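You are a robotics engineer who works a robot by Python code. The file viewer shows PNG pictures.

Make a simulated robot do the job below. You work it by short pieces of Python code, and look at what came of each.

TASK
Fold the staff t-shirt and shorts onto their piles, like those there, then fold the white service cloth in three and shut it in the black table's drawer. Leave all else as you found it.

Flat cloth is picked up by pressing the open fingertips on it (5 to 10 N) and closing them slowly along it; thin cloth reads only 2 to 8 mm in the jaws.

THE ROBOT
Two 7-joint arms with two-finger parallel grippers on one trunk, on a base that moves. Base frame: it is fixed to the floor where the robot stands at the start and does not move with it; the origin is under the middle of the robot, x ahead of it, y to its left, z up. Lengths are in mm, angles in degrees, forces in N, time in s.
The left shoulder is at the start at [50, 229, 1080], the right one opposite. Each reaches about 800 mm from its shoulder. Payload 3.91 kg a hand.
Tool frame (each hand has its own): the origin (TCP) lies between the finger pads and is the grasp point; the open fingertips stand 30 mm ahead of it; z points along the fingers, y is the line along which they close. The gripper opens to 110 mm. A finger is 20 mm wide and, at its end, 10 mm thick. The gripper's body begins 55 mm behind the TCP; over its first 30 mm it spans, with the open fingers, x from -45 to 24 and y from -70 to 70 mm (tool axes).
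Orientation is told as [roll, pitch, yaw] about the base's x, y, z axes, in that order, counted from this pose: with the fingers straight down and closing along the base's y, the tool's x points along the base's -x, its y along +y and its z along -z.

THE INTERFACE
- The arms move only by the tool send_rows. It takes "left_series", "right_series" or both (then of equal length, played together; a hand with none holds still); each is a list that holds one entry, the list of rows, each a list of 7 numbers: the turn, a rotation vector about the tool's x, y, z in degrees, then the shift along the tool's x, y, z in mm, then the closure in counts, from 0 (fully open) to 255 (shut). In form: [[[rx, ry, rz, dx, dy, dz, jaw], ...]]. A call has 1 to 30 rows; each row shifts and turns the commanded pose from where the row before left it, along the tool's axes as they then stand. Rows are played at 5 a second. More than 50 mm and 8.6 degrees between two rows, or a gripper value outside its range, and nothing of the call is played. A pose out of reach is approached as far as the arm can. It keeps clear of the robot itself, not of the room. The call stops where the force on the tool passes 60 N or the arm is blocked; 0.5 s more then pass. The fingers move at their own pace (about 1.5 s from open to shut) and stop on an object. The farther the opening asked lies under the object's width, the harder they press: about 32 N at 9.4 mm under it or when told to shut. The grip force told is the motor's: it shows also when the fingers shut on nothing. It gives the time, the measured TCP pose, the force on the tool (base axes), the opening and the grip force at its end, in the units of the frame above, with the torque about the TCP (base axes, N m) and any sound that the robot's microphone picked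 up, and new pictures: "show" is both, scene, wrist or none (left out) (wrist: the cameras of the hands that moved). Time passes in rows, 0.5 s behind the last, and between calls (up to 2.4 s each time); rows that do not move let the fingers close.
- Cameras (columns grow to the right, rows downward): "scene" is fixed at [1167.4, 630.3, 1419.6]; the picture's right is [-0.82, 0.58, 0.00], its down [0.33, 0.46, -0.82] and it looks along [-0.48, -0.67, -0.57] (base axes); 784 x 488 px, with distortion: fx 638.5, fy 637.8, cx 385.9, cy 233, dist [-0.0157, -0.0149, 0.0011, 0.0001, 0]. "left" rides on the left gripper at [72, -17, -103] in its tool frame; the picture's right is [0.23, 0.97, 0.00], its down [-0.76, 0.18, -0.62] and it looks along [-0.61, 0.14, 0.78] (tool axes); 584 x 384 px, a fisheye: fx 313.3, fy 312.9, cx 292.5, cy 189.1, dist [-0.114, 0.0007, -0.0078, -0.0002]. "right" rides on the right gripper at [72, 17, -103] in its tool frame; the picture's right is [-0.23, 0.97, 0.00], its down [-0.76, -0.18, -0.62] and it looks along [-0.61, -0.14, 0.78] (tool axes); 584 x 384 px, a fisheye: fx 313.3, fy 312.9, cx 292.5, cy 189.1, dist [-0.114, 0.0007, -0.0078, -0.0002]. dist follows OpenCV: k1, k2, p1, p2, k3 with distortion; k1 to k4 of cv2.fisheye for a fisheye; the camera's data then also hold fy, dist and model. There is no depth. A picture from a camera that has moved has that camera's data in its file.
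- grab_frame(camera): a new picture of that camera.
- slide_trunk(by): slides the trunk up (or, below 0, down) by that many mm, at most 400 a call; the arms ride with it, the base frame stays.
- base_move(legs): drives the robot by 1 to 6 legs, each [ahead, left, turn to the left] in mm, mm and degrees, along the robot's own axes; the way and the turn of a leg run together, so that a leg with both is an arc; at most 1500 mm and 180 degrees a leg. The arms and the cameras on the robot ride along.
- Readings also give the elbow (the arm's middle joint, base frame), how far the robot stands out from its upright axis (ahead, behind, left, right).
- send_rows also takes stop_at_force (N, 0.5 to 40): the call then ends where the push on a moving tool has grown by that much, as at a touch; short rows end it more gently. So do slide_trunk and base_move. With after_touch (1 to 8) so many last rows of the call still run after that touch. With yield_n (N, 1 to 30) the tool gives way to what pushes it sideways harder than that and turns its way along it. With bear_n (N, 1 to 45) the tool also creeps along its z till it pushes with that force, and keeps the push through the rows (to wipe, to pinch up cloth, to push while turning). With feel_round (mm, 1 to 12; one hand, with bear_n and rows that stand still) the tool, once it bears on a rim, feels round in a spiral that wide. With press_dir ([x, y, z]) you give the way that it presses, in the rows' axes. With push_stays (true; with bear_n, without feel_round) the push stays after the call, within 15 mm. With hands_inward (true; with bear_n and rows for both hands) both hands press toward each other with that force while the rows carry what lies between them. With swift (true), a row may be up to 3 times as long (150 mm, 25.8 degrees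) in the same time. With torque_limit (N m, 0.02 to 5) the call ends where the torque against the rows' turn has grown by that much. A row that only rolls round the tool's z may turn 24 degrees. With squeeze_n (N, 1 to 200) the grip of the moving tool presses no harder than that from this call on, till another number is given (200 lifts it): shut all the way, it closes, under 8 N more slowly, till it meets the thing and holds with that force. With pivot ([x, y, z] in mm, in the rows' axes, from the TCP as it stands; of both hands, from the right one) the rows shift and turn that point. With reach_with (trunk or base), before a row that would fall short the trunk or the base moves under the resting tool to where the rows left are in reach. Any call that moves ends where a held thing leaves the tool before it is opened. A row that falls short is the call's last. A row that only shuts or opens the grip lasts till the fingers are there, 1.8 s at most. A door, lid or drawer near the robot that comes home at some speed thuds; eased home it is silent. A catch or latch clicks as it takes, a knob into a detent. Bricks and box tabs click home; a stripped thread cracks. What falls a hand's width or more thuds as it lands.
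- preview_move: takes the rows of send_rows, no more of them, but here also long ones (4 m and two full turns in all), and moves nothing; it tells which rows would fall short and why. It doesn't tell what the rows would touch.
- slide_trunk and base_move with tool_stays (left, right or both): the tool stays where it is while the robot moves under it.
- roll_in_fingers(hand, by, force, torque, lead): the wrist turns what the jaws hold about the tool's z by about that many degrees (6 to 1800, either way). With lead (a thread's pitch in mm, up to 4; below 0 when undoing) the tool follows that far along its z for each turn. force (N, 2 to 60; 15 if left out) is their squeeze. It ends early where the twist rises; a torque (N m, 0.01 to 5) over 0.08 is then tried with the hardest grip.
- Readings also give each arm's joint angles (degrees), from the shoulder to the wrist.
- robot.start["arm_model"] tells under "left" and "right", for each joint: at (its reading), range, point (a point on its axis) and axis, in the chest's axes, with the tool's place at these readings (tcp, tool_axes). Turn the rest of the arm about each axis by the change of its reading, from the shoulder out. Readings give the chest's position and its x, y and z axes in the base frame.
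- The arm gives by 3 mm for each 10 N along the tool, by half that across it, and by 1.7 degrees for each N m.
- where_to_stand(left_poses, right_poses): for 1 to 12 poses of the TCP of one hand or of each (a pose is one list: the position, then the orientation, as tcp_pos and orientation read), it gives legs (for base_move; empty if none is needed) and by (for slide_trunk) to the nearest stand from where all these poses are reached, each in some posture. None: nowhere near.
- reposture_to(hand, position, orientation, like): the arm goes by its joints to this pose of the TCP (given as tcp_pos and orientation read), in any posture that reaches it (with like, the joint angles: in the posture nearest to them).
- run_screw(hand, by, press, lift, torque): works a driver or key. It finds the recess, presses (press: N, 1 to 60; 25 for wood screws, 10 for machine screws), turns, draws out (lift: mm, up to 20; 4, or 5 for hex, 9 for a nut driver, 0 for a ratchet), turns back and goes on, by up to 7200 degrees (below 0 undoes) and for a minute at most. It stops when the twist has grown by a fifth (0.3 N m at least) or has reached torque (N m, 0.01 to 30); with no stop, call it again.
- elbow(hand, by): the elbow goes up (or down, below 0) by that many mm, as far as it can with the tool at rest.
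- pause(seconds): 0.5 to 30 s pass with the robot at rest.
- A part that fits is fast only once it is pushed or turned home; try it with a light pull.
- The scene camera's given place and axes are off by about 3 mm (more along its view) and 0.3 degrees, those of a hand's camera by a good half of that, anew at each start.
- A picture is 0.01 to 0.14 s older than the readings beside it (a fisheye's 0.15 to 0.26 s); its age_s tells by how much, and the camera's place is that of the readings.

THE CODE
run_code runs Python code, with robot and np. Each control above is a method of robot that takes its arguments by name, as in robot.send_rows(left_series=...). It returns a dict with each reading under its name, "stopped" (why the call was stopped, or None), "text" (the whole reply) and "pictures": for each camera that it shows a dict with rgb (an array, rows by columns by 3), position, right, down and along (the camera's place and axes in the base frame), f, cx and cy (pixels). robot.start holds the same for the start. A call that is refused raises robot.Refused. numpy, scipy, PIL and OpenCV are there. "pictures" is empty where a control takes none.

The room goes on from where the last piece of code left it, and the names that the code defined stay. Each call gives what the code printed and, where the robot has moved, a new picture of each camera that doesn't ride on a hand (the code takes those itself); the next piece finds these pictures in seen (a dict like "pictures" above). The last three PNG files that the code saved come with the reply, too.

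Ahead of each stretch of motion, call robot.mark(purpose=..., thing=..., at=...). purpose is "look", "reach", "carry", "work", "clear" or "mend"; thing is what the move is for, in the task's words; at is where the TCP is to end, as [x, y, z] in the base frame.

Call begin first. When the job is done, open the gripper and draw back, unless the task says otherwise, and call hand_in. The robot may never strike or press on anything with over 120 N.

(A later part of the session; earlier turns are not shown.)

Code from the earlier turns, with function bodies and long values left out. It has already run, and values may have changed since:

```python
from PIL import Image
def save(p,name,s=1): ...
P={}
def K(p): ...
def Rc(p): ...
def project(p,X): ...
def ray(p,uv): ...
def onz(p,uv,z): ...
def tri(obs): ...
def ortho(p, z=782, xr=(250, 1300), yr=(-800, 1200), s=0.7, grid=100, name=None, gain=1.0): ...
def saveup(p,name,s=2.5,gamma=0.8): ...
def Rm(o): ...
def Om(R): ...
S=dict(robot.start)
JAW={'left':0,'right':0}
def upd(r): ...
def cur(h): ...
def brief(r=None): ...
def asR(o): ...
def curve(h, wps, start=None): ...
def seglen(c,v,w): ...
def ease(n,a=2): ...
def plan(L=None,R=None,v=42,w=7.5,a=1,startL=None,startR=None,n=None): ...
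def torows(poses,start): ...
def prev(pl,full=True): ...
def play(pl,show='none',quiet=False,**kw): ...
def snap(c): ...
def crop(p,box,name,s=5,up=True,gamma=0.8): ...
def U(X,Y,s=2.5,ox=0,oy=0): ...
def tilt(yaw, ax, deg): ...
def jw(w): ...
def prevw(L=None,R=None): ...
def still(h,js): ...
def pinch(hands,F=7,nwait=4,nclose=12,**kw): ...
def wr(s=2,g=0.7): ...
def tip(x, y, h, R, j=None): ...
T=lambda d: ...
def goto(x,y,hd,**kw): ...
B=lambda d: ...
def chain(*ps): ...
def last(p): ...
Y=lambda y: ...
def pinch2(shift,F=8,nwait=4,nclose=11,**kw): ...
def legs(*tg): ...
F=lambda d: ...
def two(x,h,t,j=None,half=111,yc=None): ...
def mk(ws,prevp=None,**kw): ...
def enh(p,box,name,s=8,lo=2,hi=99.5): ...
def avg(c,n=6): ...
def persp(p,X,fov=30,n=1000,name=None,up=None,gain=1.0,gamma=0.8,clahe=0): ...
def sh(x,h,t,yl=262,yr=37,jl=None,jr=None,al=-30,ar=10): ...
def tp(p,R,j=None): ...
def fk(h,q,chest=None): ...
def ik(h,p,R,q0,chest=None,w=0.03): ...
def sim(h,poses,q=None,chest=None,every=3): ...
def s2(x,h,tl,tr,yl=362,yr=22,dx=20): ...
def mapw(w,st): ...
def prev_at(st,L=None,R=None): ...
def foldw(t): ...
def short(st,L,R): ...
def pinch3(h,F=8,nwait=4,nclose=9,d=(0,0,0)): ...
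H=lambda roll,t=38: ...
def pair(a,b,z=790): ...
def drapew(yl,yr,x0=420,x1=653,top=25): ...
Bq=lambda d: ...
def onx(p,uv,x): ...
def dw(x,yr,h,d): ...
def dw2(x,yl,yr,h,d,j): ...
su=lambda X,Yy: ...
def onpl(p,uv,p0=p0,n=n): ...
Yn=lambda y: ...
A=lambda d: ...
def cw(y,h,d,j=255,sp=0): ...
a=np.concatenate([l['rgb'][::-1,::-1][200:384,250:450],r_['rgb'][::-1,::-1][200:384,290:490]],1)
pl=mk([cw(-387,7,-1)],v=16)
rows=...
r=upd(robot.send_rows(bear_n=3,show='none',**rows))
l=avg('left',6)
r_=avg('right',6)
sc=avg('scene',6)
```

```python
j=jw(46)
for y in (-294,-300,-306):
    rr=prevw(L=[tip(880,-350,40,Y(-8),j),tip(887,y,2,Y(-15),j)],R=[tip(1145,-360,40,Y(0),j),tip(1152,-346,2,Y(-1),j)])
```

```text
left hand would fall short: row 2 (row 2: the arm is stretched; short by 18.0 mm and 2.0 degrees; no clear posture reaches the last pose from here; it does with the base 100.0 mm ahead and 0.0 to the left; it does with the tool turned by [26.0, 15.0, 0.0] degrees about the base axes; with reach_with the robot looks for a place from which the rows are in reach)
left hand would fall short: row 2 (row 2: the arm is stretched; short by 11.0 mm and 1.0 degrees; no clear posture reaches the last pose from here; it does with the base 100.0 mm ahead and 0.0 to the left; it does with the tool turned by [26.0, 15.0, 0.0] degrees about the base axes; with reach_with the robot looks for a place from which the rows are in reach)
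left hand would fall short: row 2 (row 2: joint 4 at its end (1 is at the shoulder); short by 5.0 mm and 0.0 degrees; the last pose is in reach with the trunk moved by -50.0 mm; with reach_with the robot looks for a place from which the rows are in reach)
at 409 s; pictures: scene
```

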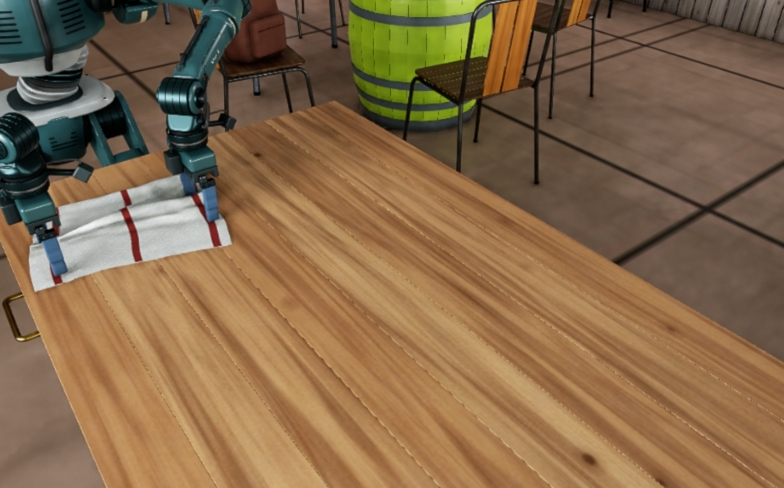

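```python
robot.mark(purpose='mend',thing='white service cloth (far corners)',at=[872,-425,815])
p0,R0_=cur('left')[:2]
jl=JAW['left']
ps=[(p0+[0,0,0.8*i],A(-1-1.3*i),jl) for i in (1,2,3)]+[(p0+[0,-6.3*i,2.4],A(-4.9),jl) for i in range(1,7)]
r=upd(robot.send_rows(left_series=[torows(ps,cur('left'))],bear_n=5,show='none')); brief(r)
j=jw(46)
pl=plan(L=[tip(872,-420,30,A(-2),jw(88)),tip(884,-340,42,Y(-6),jw(50))],R=[tip(1137,-382,30,A(-1),jw(88)),tip(1151,-350,42,Y(0),jw(50))],v=28)
rr=prev(pl)
if 'every row' in rr['text']:
    play(pl)
    l=avg('left',4); r_=avg('right',4); sc=avg('scene',4)
    Image.fromarray(np.concatenate([np.array(ortho(q,z=782,xr=(800,1200),yr=(-560,-220),s=1.7,grid=50)) for q in (l,r_,sc)],1)).save('o.png')
```

```text
t 411.0 stopped: None base [1004.0, -944.5, 91.5] chest [1003.7, -948.0, 1080.0]
  left [871.2, -427.3, 816.1] [-4.5, -0.3, 1.5] F [0.1, 0.3, 3.4] w 93.8 g 0.6 q [93.4, 22.6, -110.0, 75.4, 101.9, -75.5, -39.9] el [664.4, -610.8, 1091.3]
  right [1135.2, -384.0, 814.5] [-1.1, -0.1, 1.4] F [-0.2, 0.9, 2.0] w 94.2 g 0.0 q [89.0, 23.5, -103.4, 68.0, -84.9, 77.8, -46.0] el [1327.5, -599.1, 1071.5]
  > left joints allow a turn about the tool's z of: [130.0, -220.0]
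  > stops so far: 2
every row is in reach
t 412.6 stopped: None base [1004.0, -944.6, 91.5] chest [1004.2, -949.2, 1081.0]
  left [884.9, -341.3, 848.1] [-0.8, 0.0, -6.0] F [-1.0, -1.0, -0.5] w 50.2 g 0.0 q [91.9, 9.0, -106.4, 45.5, 103.1, -80.7, -62.3] el [735.3, -597.1, 1086.1]
  right [1153.1, -349.5, 850.6] [0.2, -0.1, 0.0] F [-0.3, 0.5, -0.4] w 50.1 g 0.1 q [91.3, 21.7, -101.5, 59.3, -83.4, 81.0, -51.6] el [1320.4, -596.5, 1085.0]
  > left joints allow a turn about the tool's z of: [110.0, -240.0]
  > right joints allow a turn about the tool's z of: [220.0, -120.0]
  > stops so far: 2
at 413 s; pictures: scene, o.png
```

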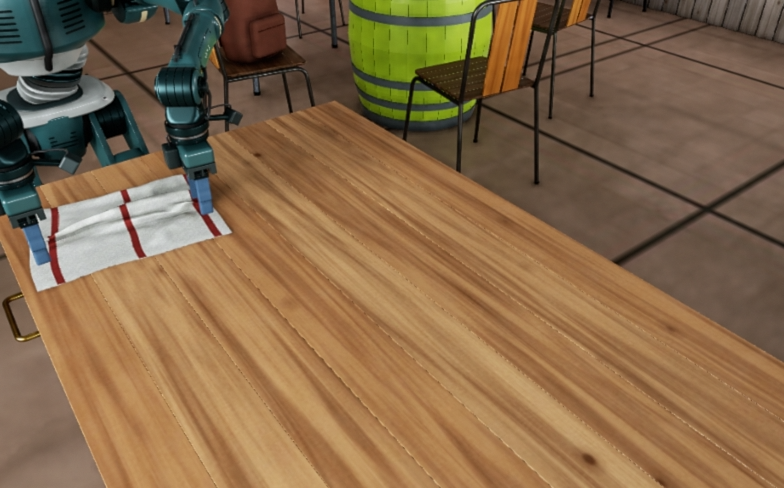

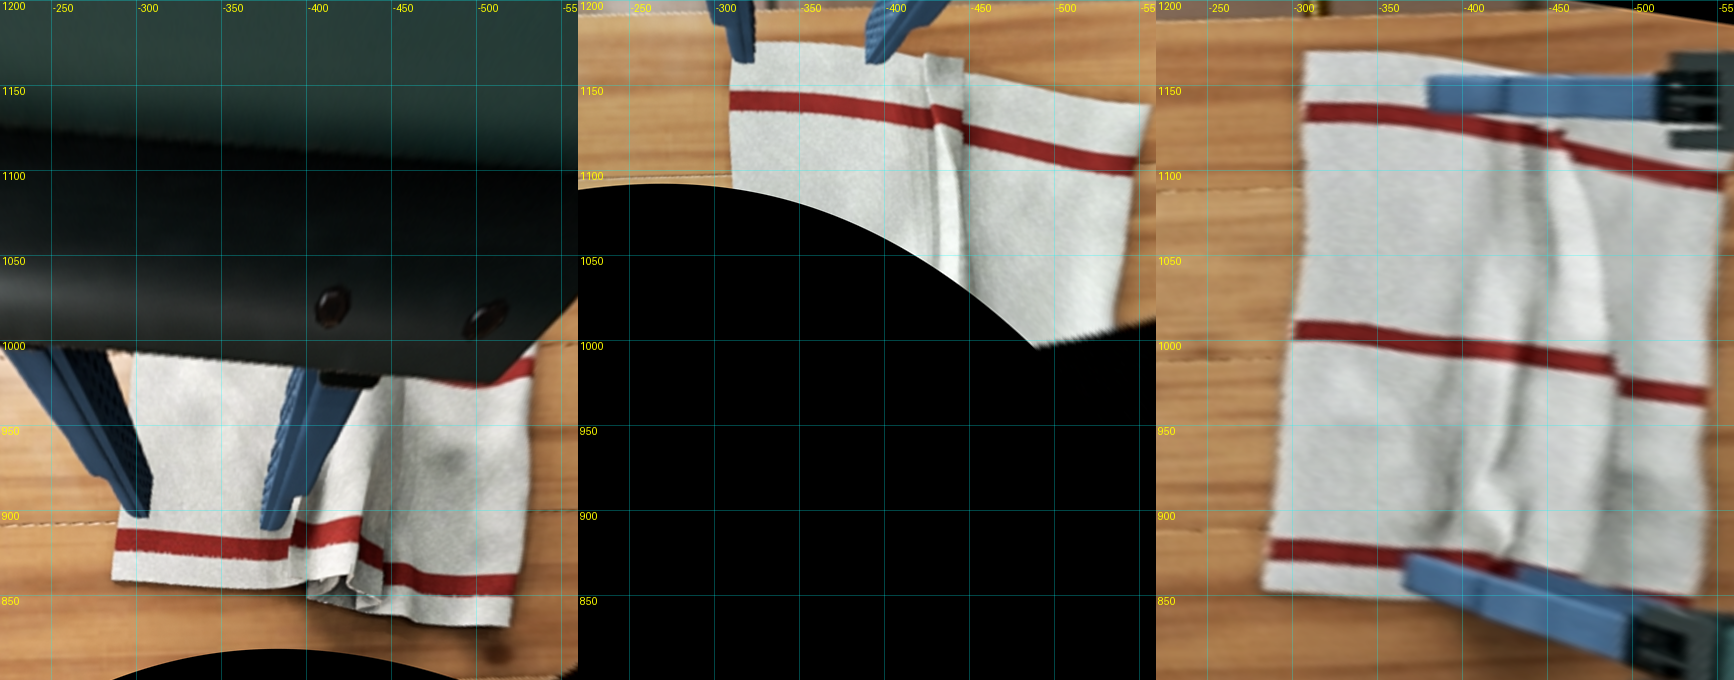

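```python
j=jw(46)
pl=plan(L=[tip(881,-322,22,Y(-5),j),tip(881,-321,4,Y(-5),j)],R=[tip(1151,-343,22,Y(0),j),tip(1151,-342,4,Y(0),j)],v=22)
rr=prev(pl)
if 'every row' in rr['text']:
    robot.mark(purpose='mend',thing='white service cloth (far corners)',at=[881,-321,811])
    r=play(pl,quiet=True)
    if not r['stopped']:
        pinch2({'left':[0,-0.4,0],'right':[0,-0.4,0]},F=8,nwait=5,nclose=8)
    wr(1.6,0.9)
```

```text
every row is in reach
t 427.5 stopped: None base [1004.0, -944.5, 91.5] chest [1003.6, -950.3, 1081.6]
  left [882.4, -319.3, 810.9] [0.7, 0.1, -5.1] F [1.3, 1.5, 8.3] w 6.5 g 4.2 q [86.1, 3.0, -105.1, 31.1, 100.9, -78.3, -68.8] el [767.7, -595.5, 1055.5]
  right [1148.4, -341.5, 812.8] [0.5, 0.4, 0.3] F [-0.3, -0.3, 8.5] w 2.1 g 31.4 q [86.9, 18.8, -101.7, 53.5, -84.7, 77.5, -54.5] el [1305.8, -593.4, 1063.6]
  > left joints allow a turn about the tool's z of: [100.0, -240.0]
  > right joints allow a turn about the tool's z of: [230.0, -110.0]
  > stops so far: 2
at 428 s; pictures: scene, l.png, r.png
```

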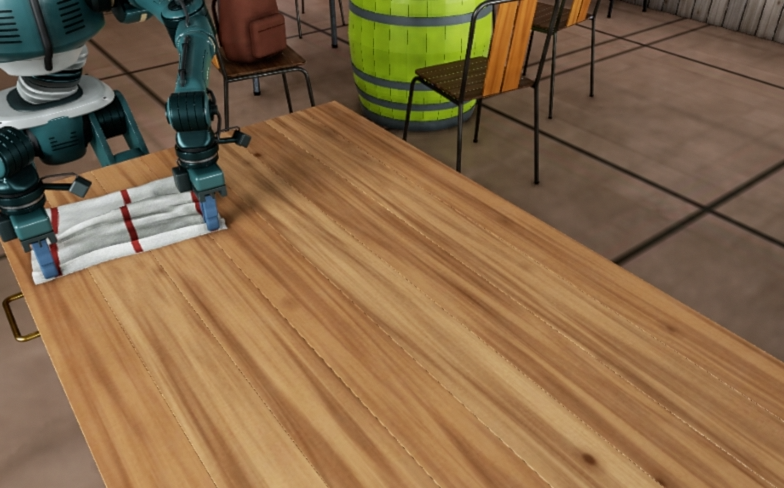

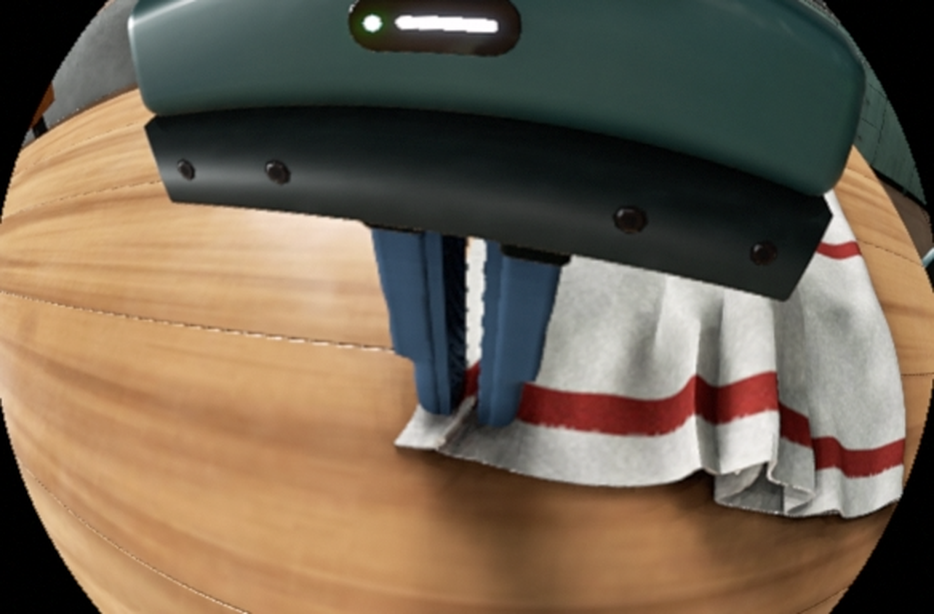

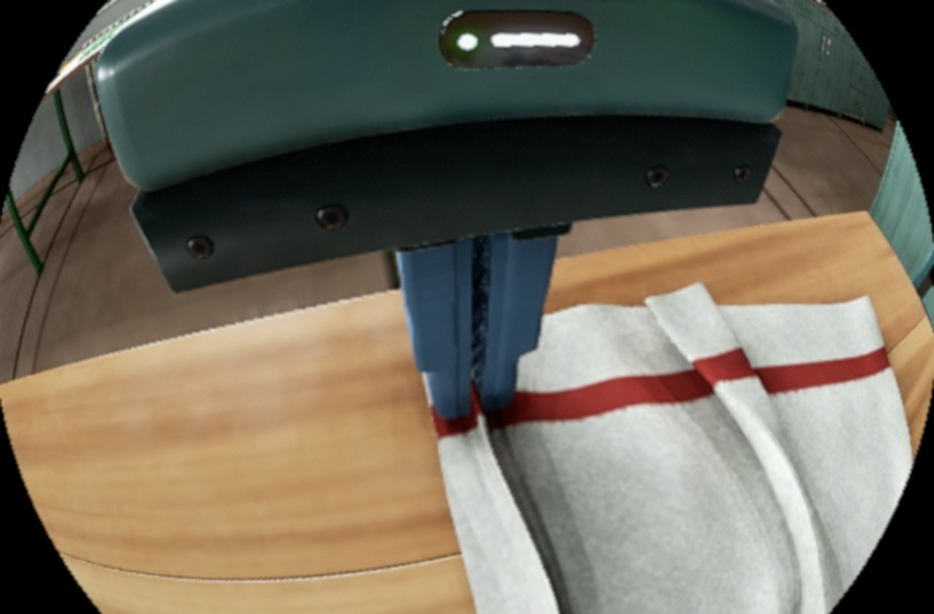

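```python
HD=181.5
ea=np.array([np.cos(np.radians(HD)),np.sin(np.radians(HD))]); el=np.array([-ea[1],ea[0]])  # ahead, left
E0=np.array([1192.,-135.])   # table edge at the folding place
def fs(s,lat,h,d,j=255):
    p=E0+s*ea+lat*el
    return tip(p[0],p[1],h,tilt(HD-90,HD,d),j)
def fw(s,h,d,j=255,half=135,c=0): return (fs(s,c+half,h,d,j),fs(s,c-half,h,d,j))
for sb,cz in ((-235,1280),(-250,1280),(-235,1230),(-215,1230)):
    b=E0+sb*ea
    ws=[fw(40,465,0),fw(40,440,-5),fw(200,275,-10),fw(350,135,-5),fw(290,75,5),fw(225,10,0),fw(190,8,0),fw(60,4,0)]
    print(sb,cz,short((b[0],b[1],HD,cz),[w[0] for w in ws],[w[1] for w in ws]))
```

```text
-235 1280 OK
-250 1280 OK
-235 1230 OK
-215 1230 OK
at 428 s; pictures: scene
```

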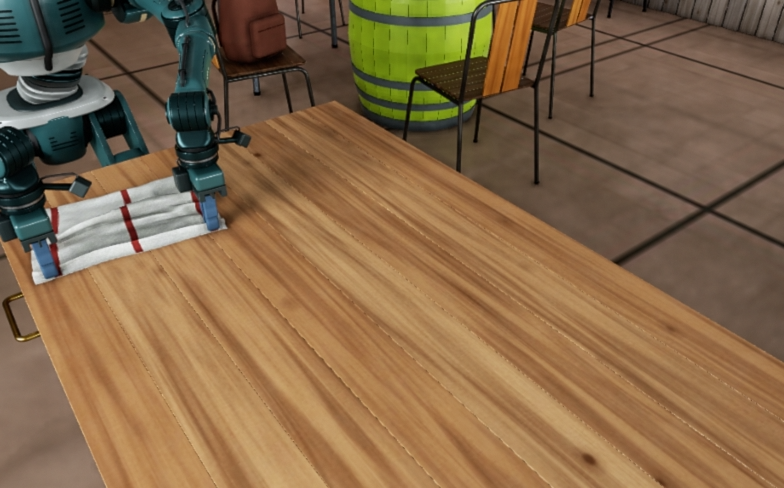

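```python
def cw(y,h,d,j=255,half=133.3,xc=1000): return (tip(xc-half,y-3.5,h,A(d),j),tip(xc+half,y+3.5,h,A(d),j))
cl,cr=cur('left'),cur('right')
p0={'left':[(cl[0],cl[1],255)]*2,'right':[(cr[0],cr[1],255)]*2}
p1=mk([(tip(881,-335,35,Y(-4),255),tip(1147,-353,35,Y(-1),255))],p0,v=14)
robot.mark(purpose='mend',thing='white service cloth (lift to hang it out flat)',at=[863,-630,1280])
r=play(chain(p0,p1))
if min(S['left_gripper_width'],S['right_gripper_width'])>1.0 and not r['stopped']:
    pl=mk([cw(-440,165,0,xc=1006),cw(-625,322,0,xc=996)],v=36)
    rr=prev(pl)
    if 'every row' in rr['text']:
        r=play(pl,quiet=True)
        if not r['stopped']:
            r=upd(robot.slide_trunk(by=150)); brief(r)
wr(1.6,0.9)
```

```text
t 429.2 stopped: None base [1004.0, -944.5, 91.5] chest [1004.3, -948.4, 1082.3]
  left [880.0, -335.5, 840.2] [-0.6, 0.2, -4.0] F [0.0, 0.9, -0.3] w 2.2 g 31.4 q [90.0, 8.5, -104.1, 42.9, 100.5, -81.1, -61.9] el [740.8, -594.6, 1076.7]
  right [1149.0, -354.6, 837.8] [-0.4, -0.2, -1.5] F [-0.3, 0.1, -0.2] w 2.1 g 31.1 q [90.0, 21.3, -101.4, 59.6, -84.1, 80.6, -49.5] el [1318.8, -595.1, 1076.2]
  > left joints allow a turn about the tool's z of: [110.0, -240.0]
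  > right joints allow a turn about the tool's z of: [220.0, -120.0]
  > stops so far: 2
every row is in reach
t 434.6 stopped: None base [1004.0, -944.5, 91.5] chest [1002.6, -948.2, 1230.0]
  left [863.1, -628.4, 1281.7] [0.0, -0.3, 1.3] F [0.0, -0.5, -0.1] w 2.3 g 31.3 q [130.2, 40.0, -88.8, 111.5, 129.4, -102.3, -13.5] el [584.2, -717.9, 1396.0]
  right [1129.0, -620.0, 1282.9] [0.1, 0.1, 1.3] F [0.6, -0.1, -0.6] w 2.1 g 31.3 q [126.0, 39.5, -83.6, 111.0, -52.4, 105.4, -11.5] el [1407.5, -688.5, 1380.4]
  > stops so far: 2
at 435 s; pictures: scene, l.png, r.png
```

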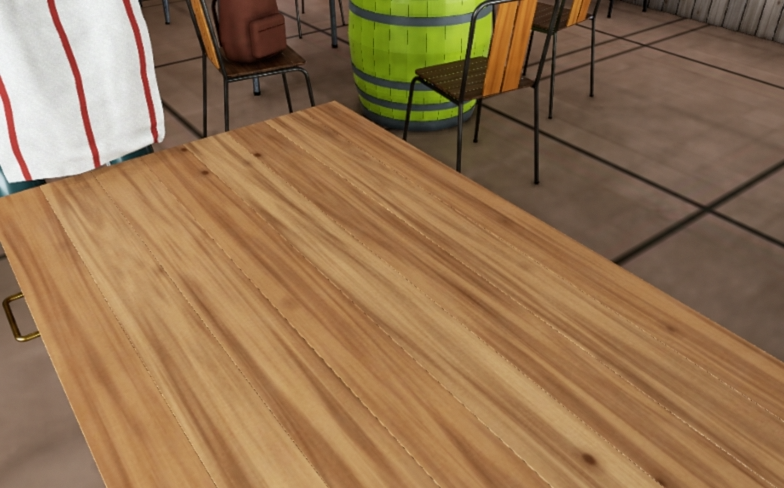

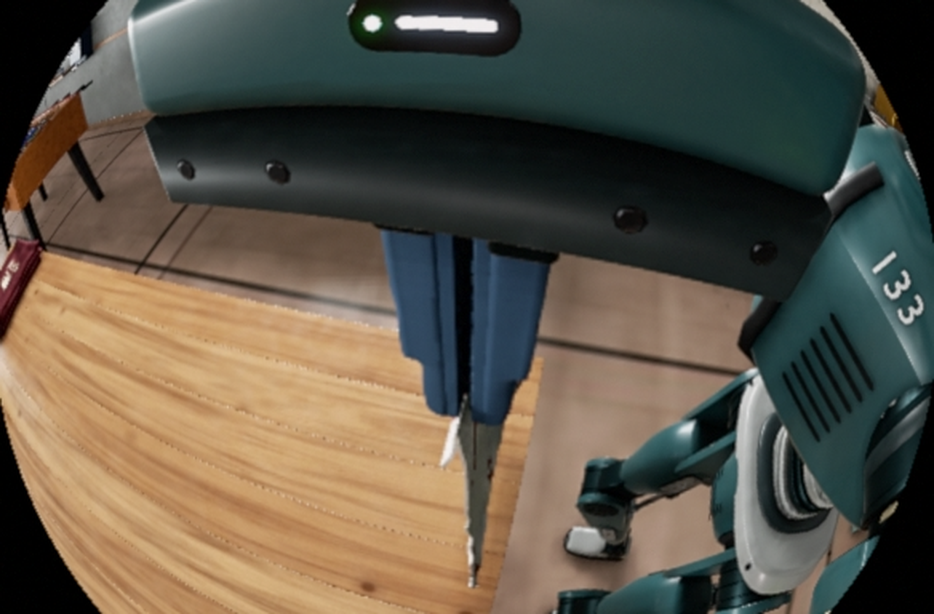

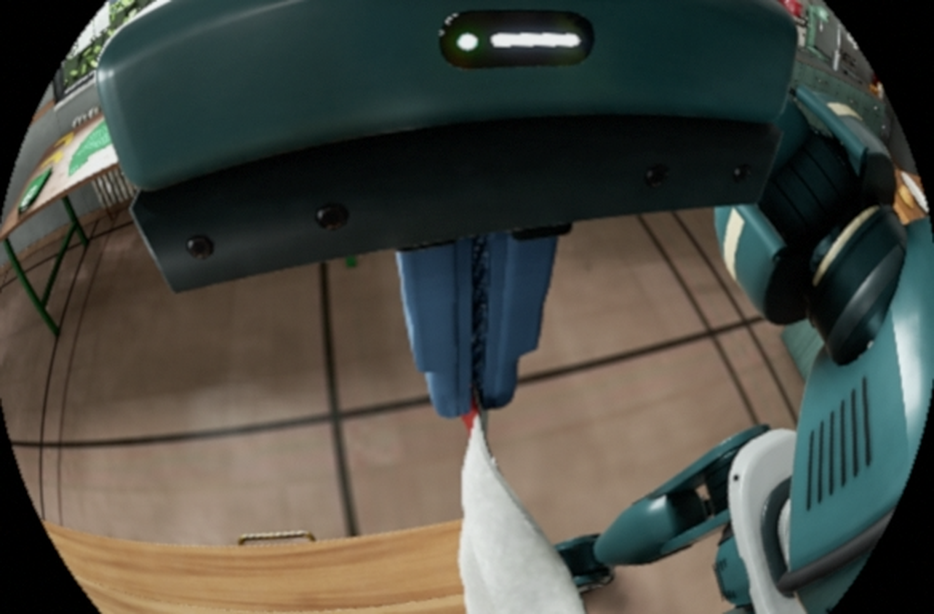

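```python
sc=avg('scene',4)
def ony(p,uv,y):
    d=ray(p,uv); t=(y-p['position'][1])/d[1]; return p['position']+t*d
Image.fromarray(sc['rgb'][60:240,0:240]).resize((1200,900),Image.BICUBIC).save('s.png')
for uv in [(8,183),(28,180),(98,167),(156,143),(164,139)]: print(ony(sc,uv,-624).round())
b=E0-238*ea
robot.mark(purpose='carry',thing='white service cloth',at=[1110,-270,1282])
r=upd(robot.base_move(legs=legs((1200,-970,91.5),(1525,-632,HD),(b[0],b[1],HD)))); brief(r)
wr(1.6,0.9)
```

```text
[1149. -624.  821.]
[1115. -624.  816.]
[ 987. -624.  803.]
[ 865. -624.  821.]
[ 847. -624.  825.]
t 447.4 stopped: None base [1434.9, -141.3, -178.4] chest [1439.3, -137.6, 1230.7]
  left [1116.4, -278.4, 1281.5] [0.1, -0.3, 91.4] F [-0.2, 0.3, -0.2] w 2.2 g 31.1 q [130.2, 39.9, -88.7, 111.5, 129.4, -102.4, -13.6] el [1210.9, -554.3, 1397.3]
  right [1109.9, -11.6, 1283.1] [0.0, -0.1, 91.9] F [-0.6, 0.4, -0.5] w 2.1 g 30.8 q [126.0, 39.3, -83.4, 111.0, -52.3, 105.5, -11.7] el [1175.1, 268.4, 1382.9]
  > stops so far: 2
  > cut short: leg 2
at 447 s; pictures: scene, s.png, l.png, r.png
```

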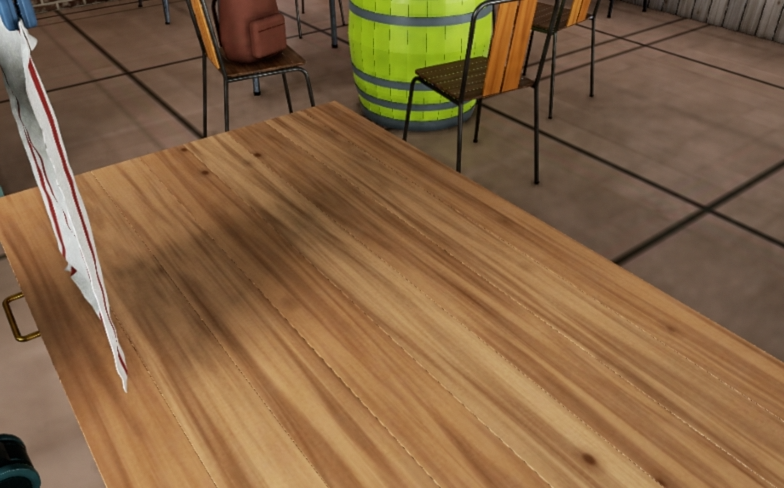

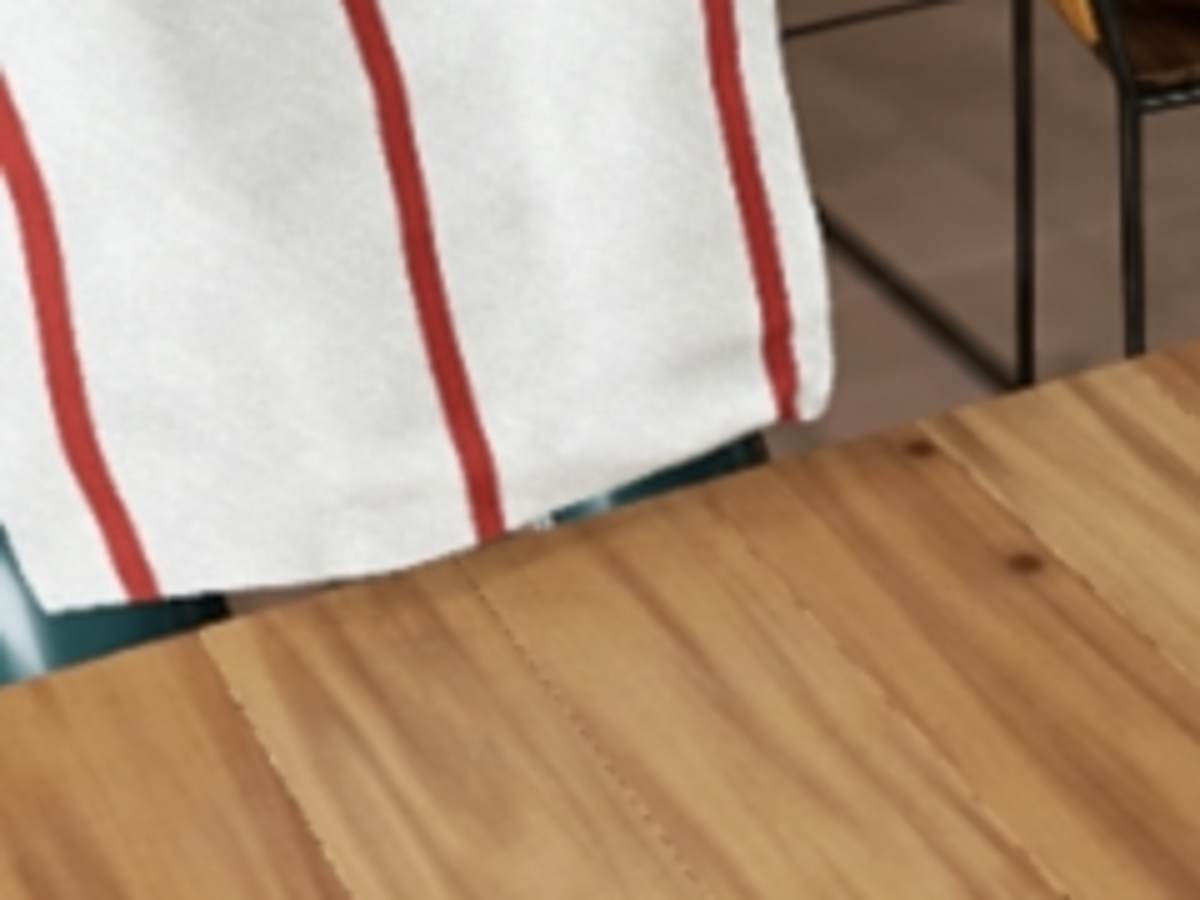

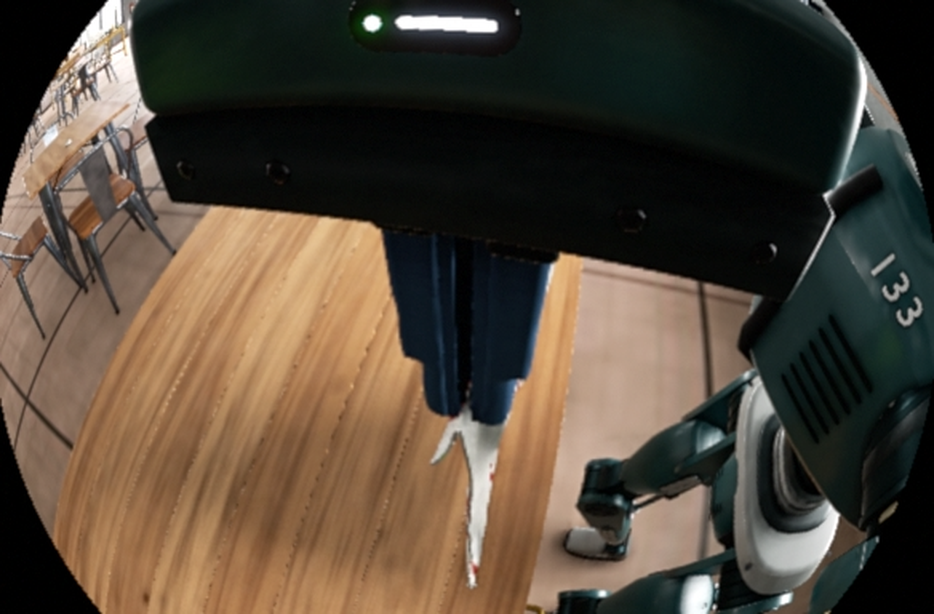

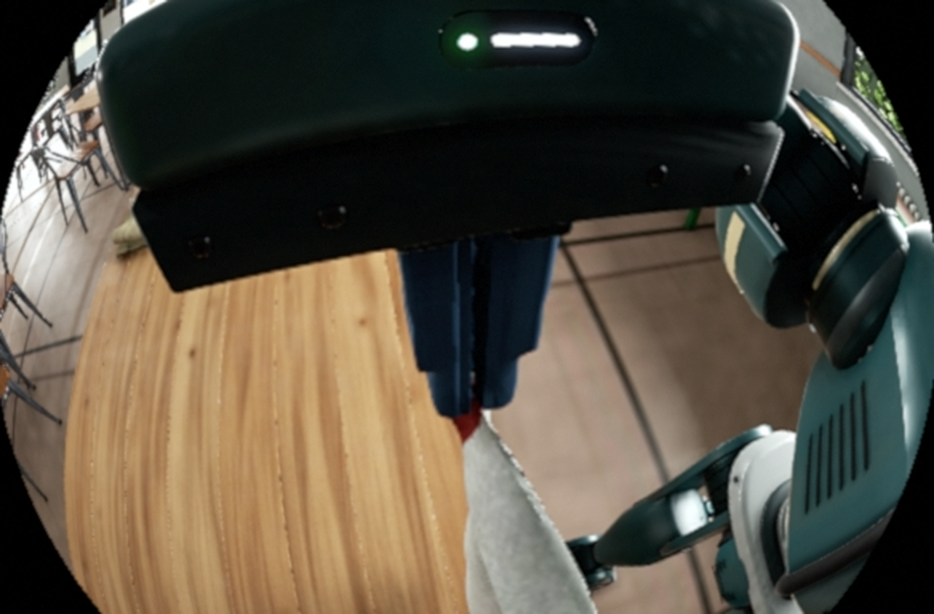

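```python
sc=avg('scene',8); l=avg('left',6); r_=avg('right',6)
Image.fromarray(sc['rgb'][200:410,20:170]).resize((750,1050),Image.BICUBIC).save('s.png')
Image.fromarray(l['rgb'][::-1,::-1][250:384,250:370]).resize((960,1072),Image.BICUBIC).save('l.png')
for uv in [(578,290),(560,450),(533,590)]: print(onz(l,U(*uv,1.6),780).round())
for uv in [(400,262),(425,400)]: print(onz(r_,U(*uv,1.6),780).round())
print(ony(sc,(127,393),15).round(), ony(sc,(68,271),-298).round())
```

```text
[1182.  209.  780.]
[1195.  -77.  780.]
[1201. -276.  780.]
[1098.  513.  780.]
[1102.  245.  780.]
[1120.   15.  816.] [1119. -298.  806.]
at 449 s; pictures: s.png, l.png
```

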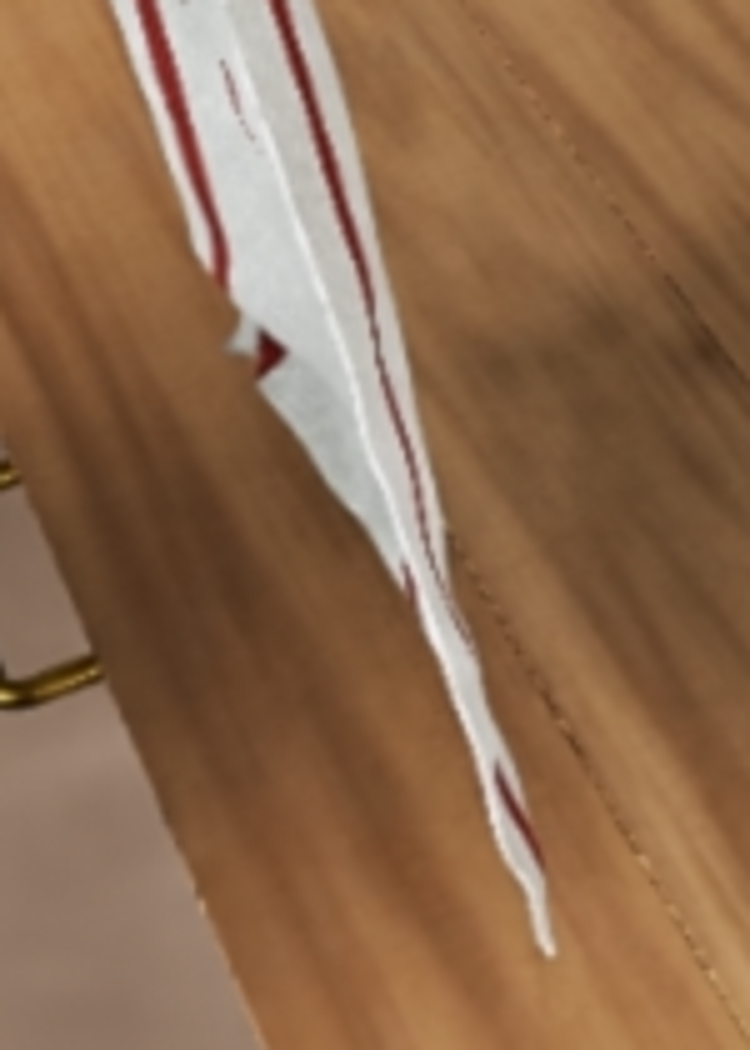

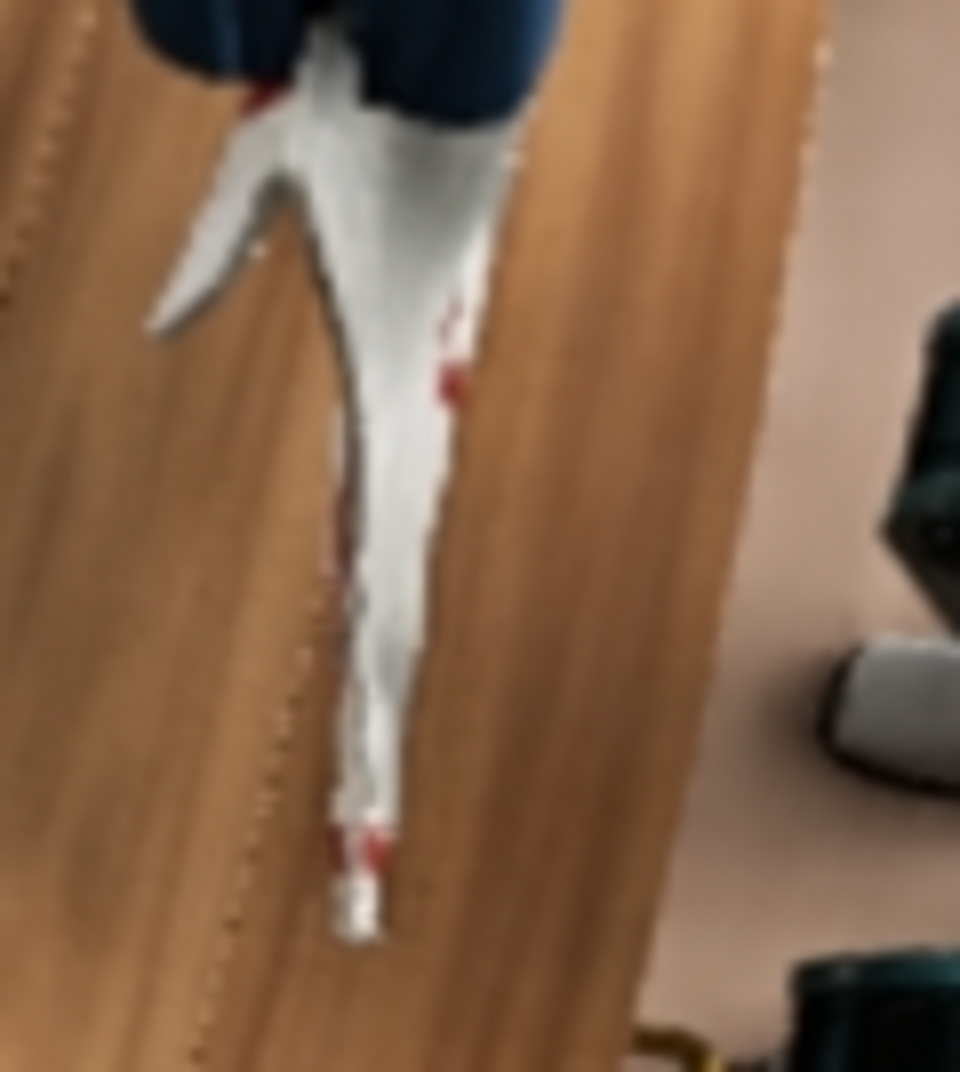

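```python
E0=np.array([1196.,-143.])
fw=lambda s,h,d,j=255,half=133.5,c=0:(fs(s,c+half,h,d,j),fs(s,c-half,h,d,j))
p1=mk([fw(38,462,0)],v=12)
p2=mk([fw(54,432,-2),fw(200,288,-4),fw(345,143,4),fw(380,102,9)],p1,v=26)
p3=mk([fw(335,86,9),fw(290,40,4),fw(264,14,0)],p2,v=20)
pl=chain(p1,p2,p3); print([len(p['left']) for p in (p1,p2,p3)])
rr=prev(pl)
if 'every row' in rr['text']:
    robot.mark(purpose='work',thing='white service cloth (first fold)',at=[936,-283,824])
    play(pl); wr(1.6,0.9)
    sc=avg('scene',4)
    ortho(sc,z=783,xr=(780,1240),yr=(-400,120),s=1.8,grid=50,name='o.png',gain=1.1)
```

```text
[5, 21, 9]
every row is in reach
t 456.4 stopped: None base [1434.8, -141.1, -178.4] chest [1437.6, -137.6, 1231.1]
  left [936.9, -282.7, 823.8] [0.1, -0.1, 91.8] F [-0.8, 0.0, -0.3] w 2.2 g 31.7 q [79.1, 22.4, -114.9, 73.6, 87.9, -59.2, -35.7] el [1110.5, -473.9, 1169.0]
  right [928.1, -18.0, 824.2] [0.0, 0.2, 91.7] F [-0.1, 0.3, 0.1] w 2.1 g 31.1 q [76.6, 22.9, -110.3, 72.9, -95.0, 62.2, -36.8] el [1097.4, 189.2, 1155.8]
  > left joints allow a turn about the tool's z of: [130.0, -210.0]
  > right joints allow a turn about the tool's z of: [210.0, -130.0]
  > stops so far: 2
at 457 s; pictures: scene, l.png, r.png, o.png
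```

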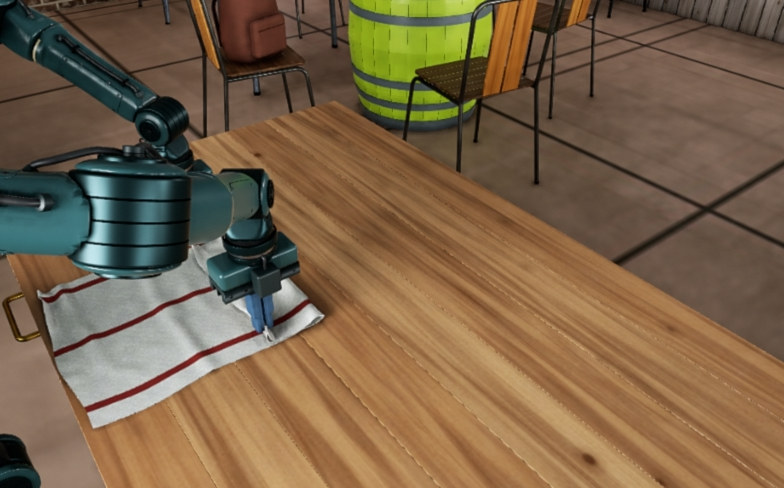

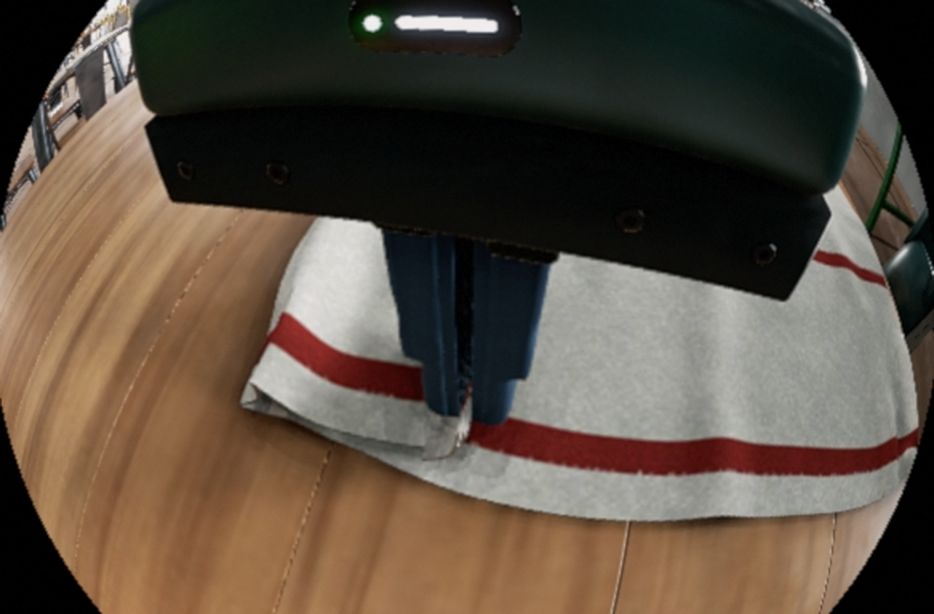

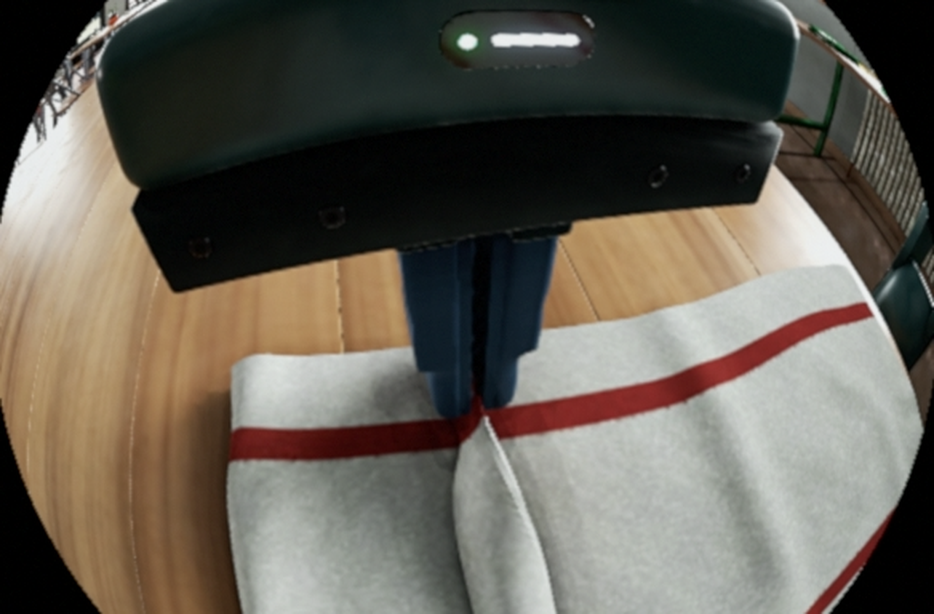

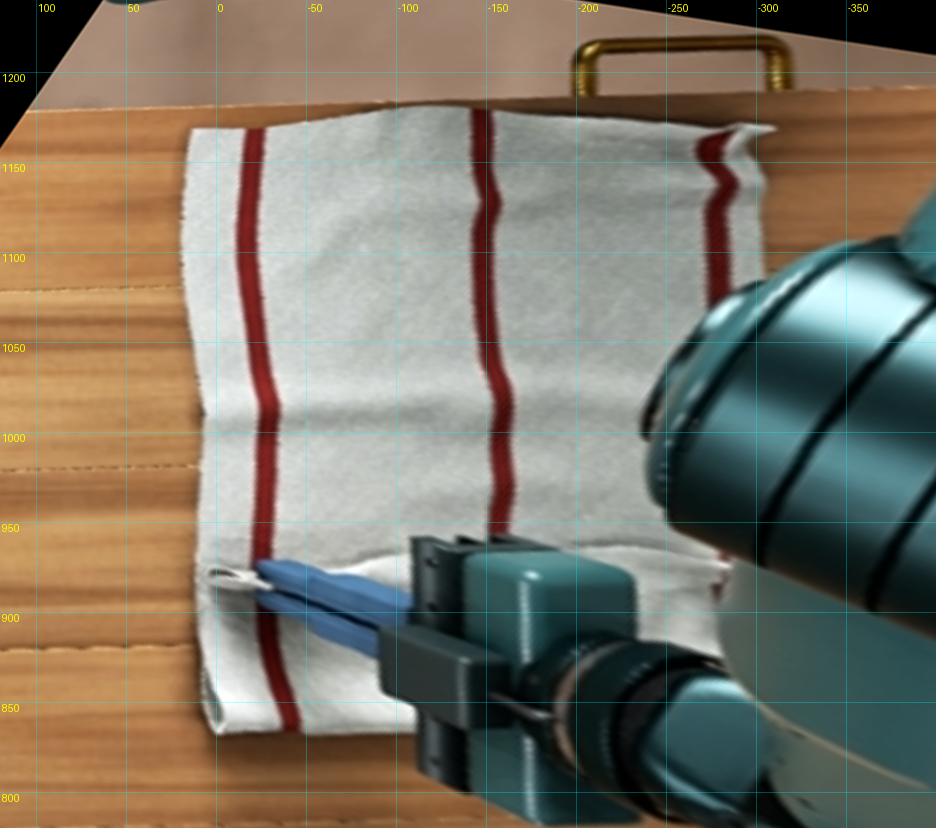

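```python
p1=mk([fw(228,7,0,half=135.5)],v=14)
p2=mk([fw(222,7,0,jw(24),135.5)],p1,n=3)
p3=mk([fw(195,5.5,0,jw(26),135.5),fw(158,6,0,jw(26),135.5),fw(120,30,0,jw(36),135.5),fw(66,52,0,jw(46),135.5)],p2,v=18)
pl=chain(p1,p2,p3); print([len(p['left']) for p in (p1,p2,p3)])
rr=prev(pl)
if 'every row' in rr['text']:
    robot.mark(purpose='work',thing='white service cloth (first fold)',at=[1134,-280,862])
    play(pl); wr(1.6,0.9)
    sc=avg('scene',4)
    Image.fromarray(np.concatenate([np.array(ortho(q,z=783,xr=(820,1240),yr=(-340,50),s=1.5,grid=50)) for q in (P['left'],P['right'],sc)],1)).save('o.png')
```

```text
[4, 3, 11]
every row is in reach
t 461.9 stopped: None base [1434.8, -141.1, -178.4] chest [1437.6, -137.7, 1231.3]
  left [1133.5, -282.0, 862.8] [0.1, 0.0, 91.3] F [-0.3, 0.1, -0.1] w 46.5 g 0.1 q [84.2, 37.1, -122.3, 123.0, 64.4, -63.5, 3.2] el [1145.4, -546.0, 1192.2]
  right [1126.8, -9.9, 860.6] [0.3, -0.2, 91.2] F [0.2, 0.5, 0.4] w 46.4 g 0.1 q [79.7, 38.3, -117.4, 122.7, -117.1, 67.3, 2.3] el [1126.0, 262.9, 1175.7]
  > left joints allow a turn about the tool's z of: [180.0, -180.0]
  > right joints allow a turn about the tool's z of: [210.0, -190.0]
  > stops so far: 2
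at 462 s; pictures: scene, l.png, r.png, o.png
```

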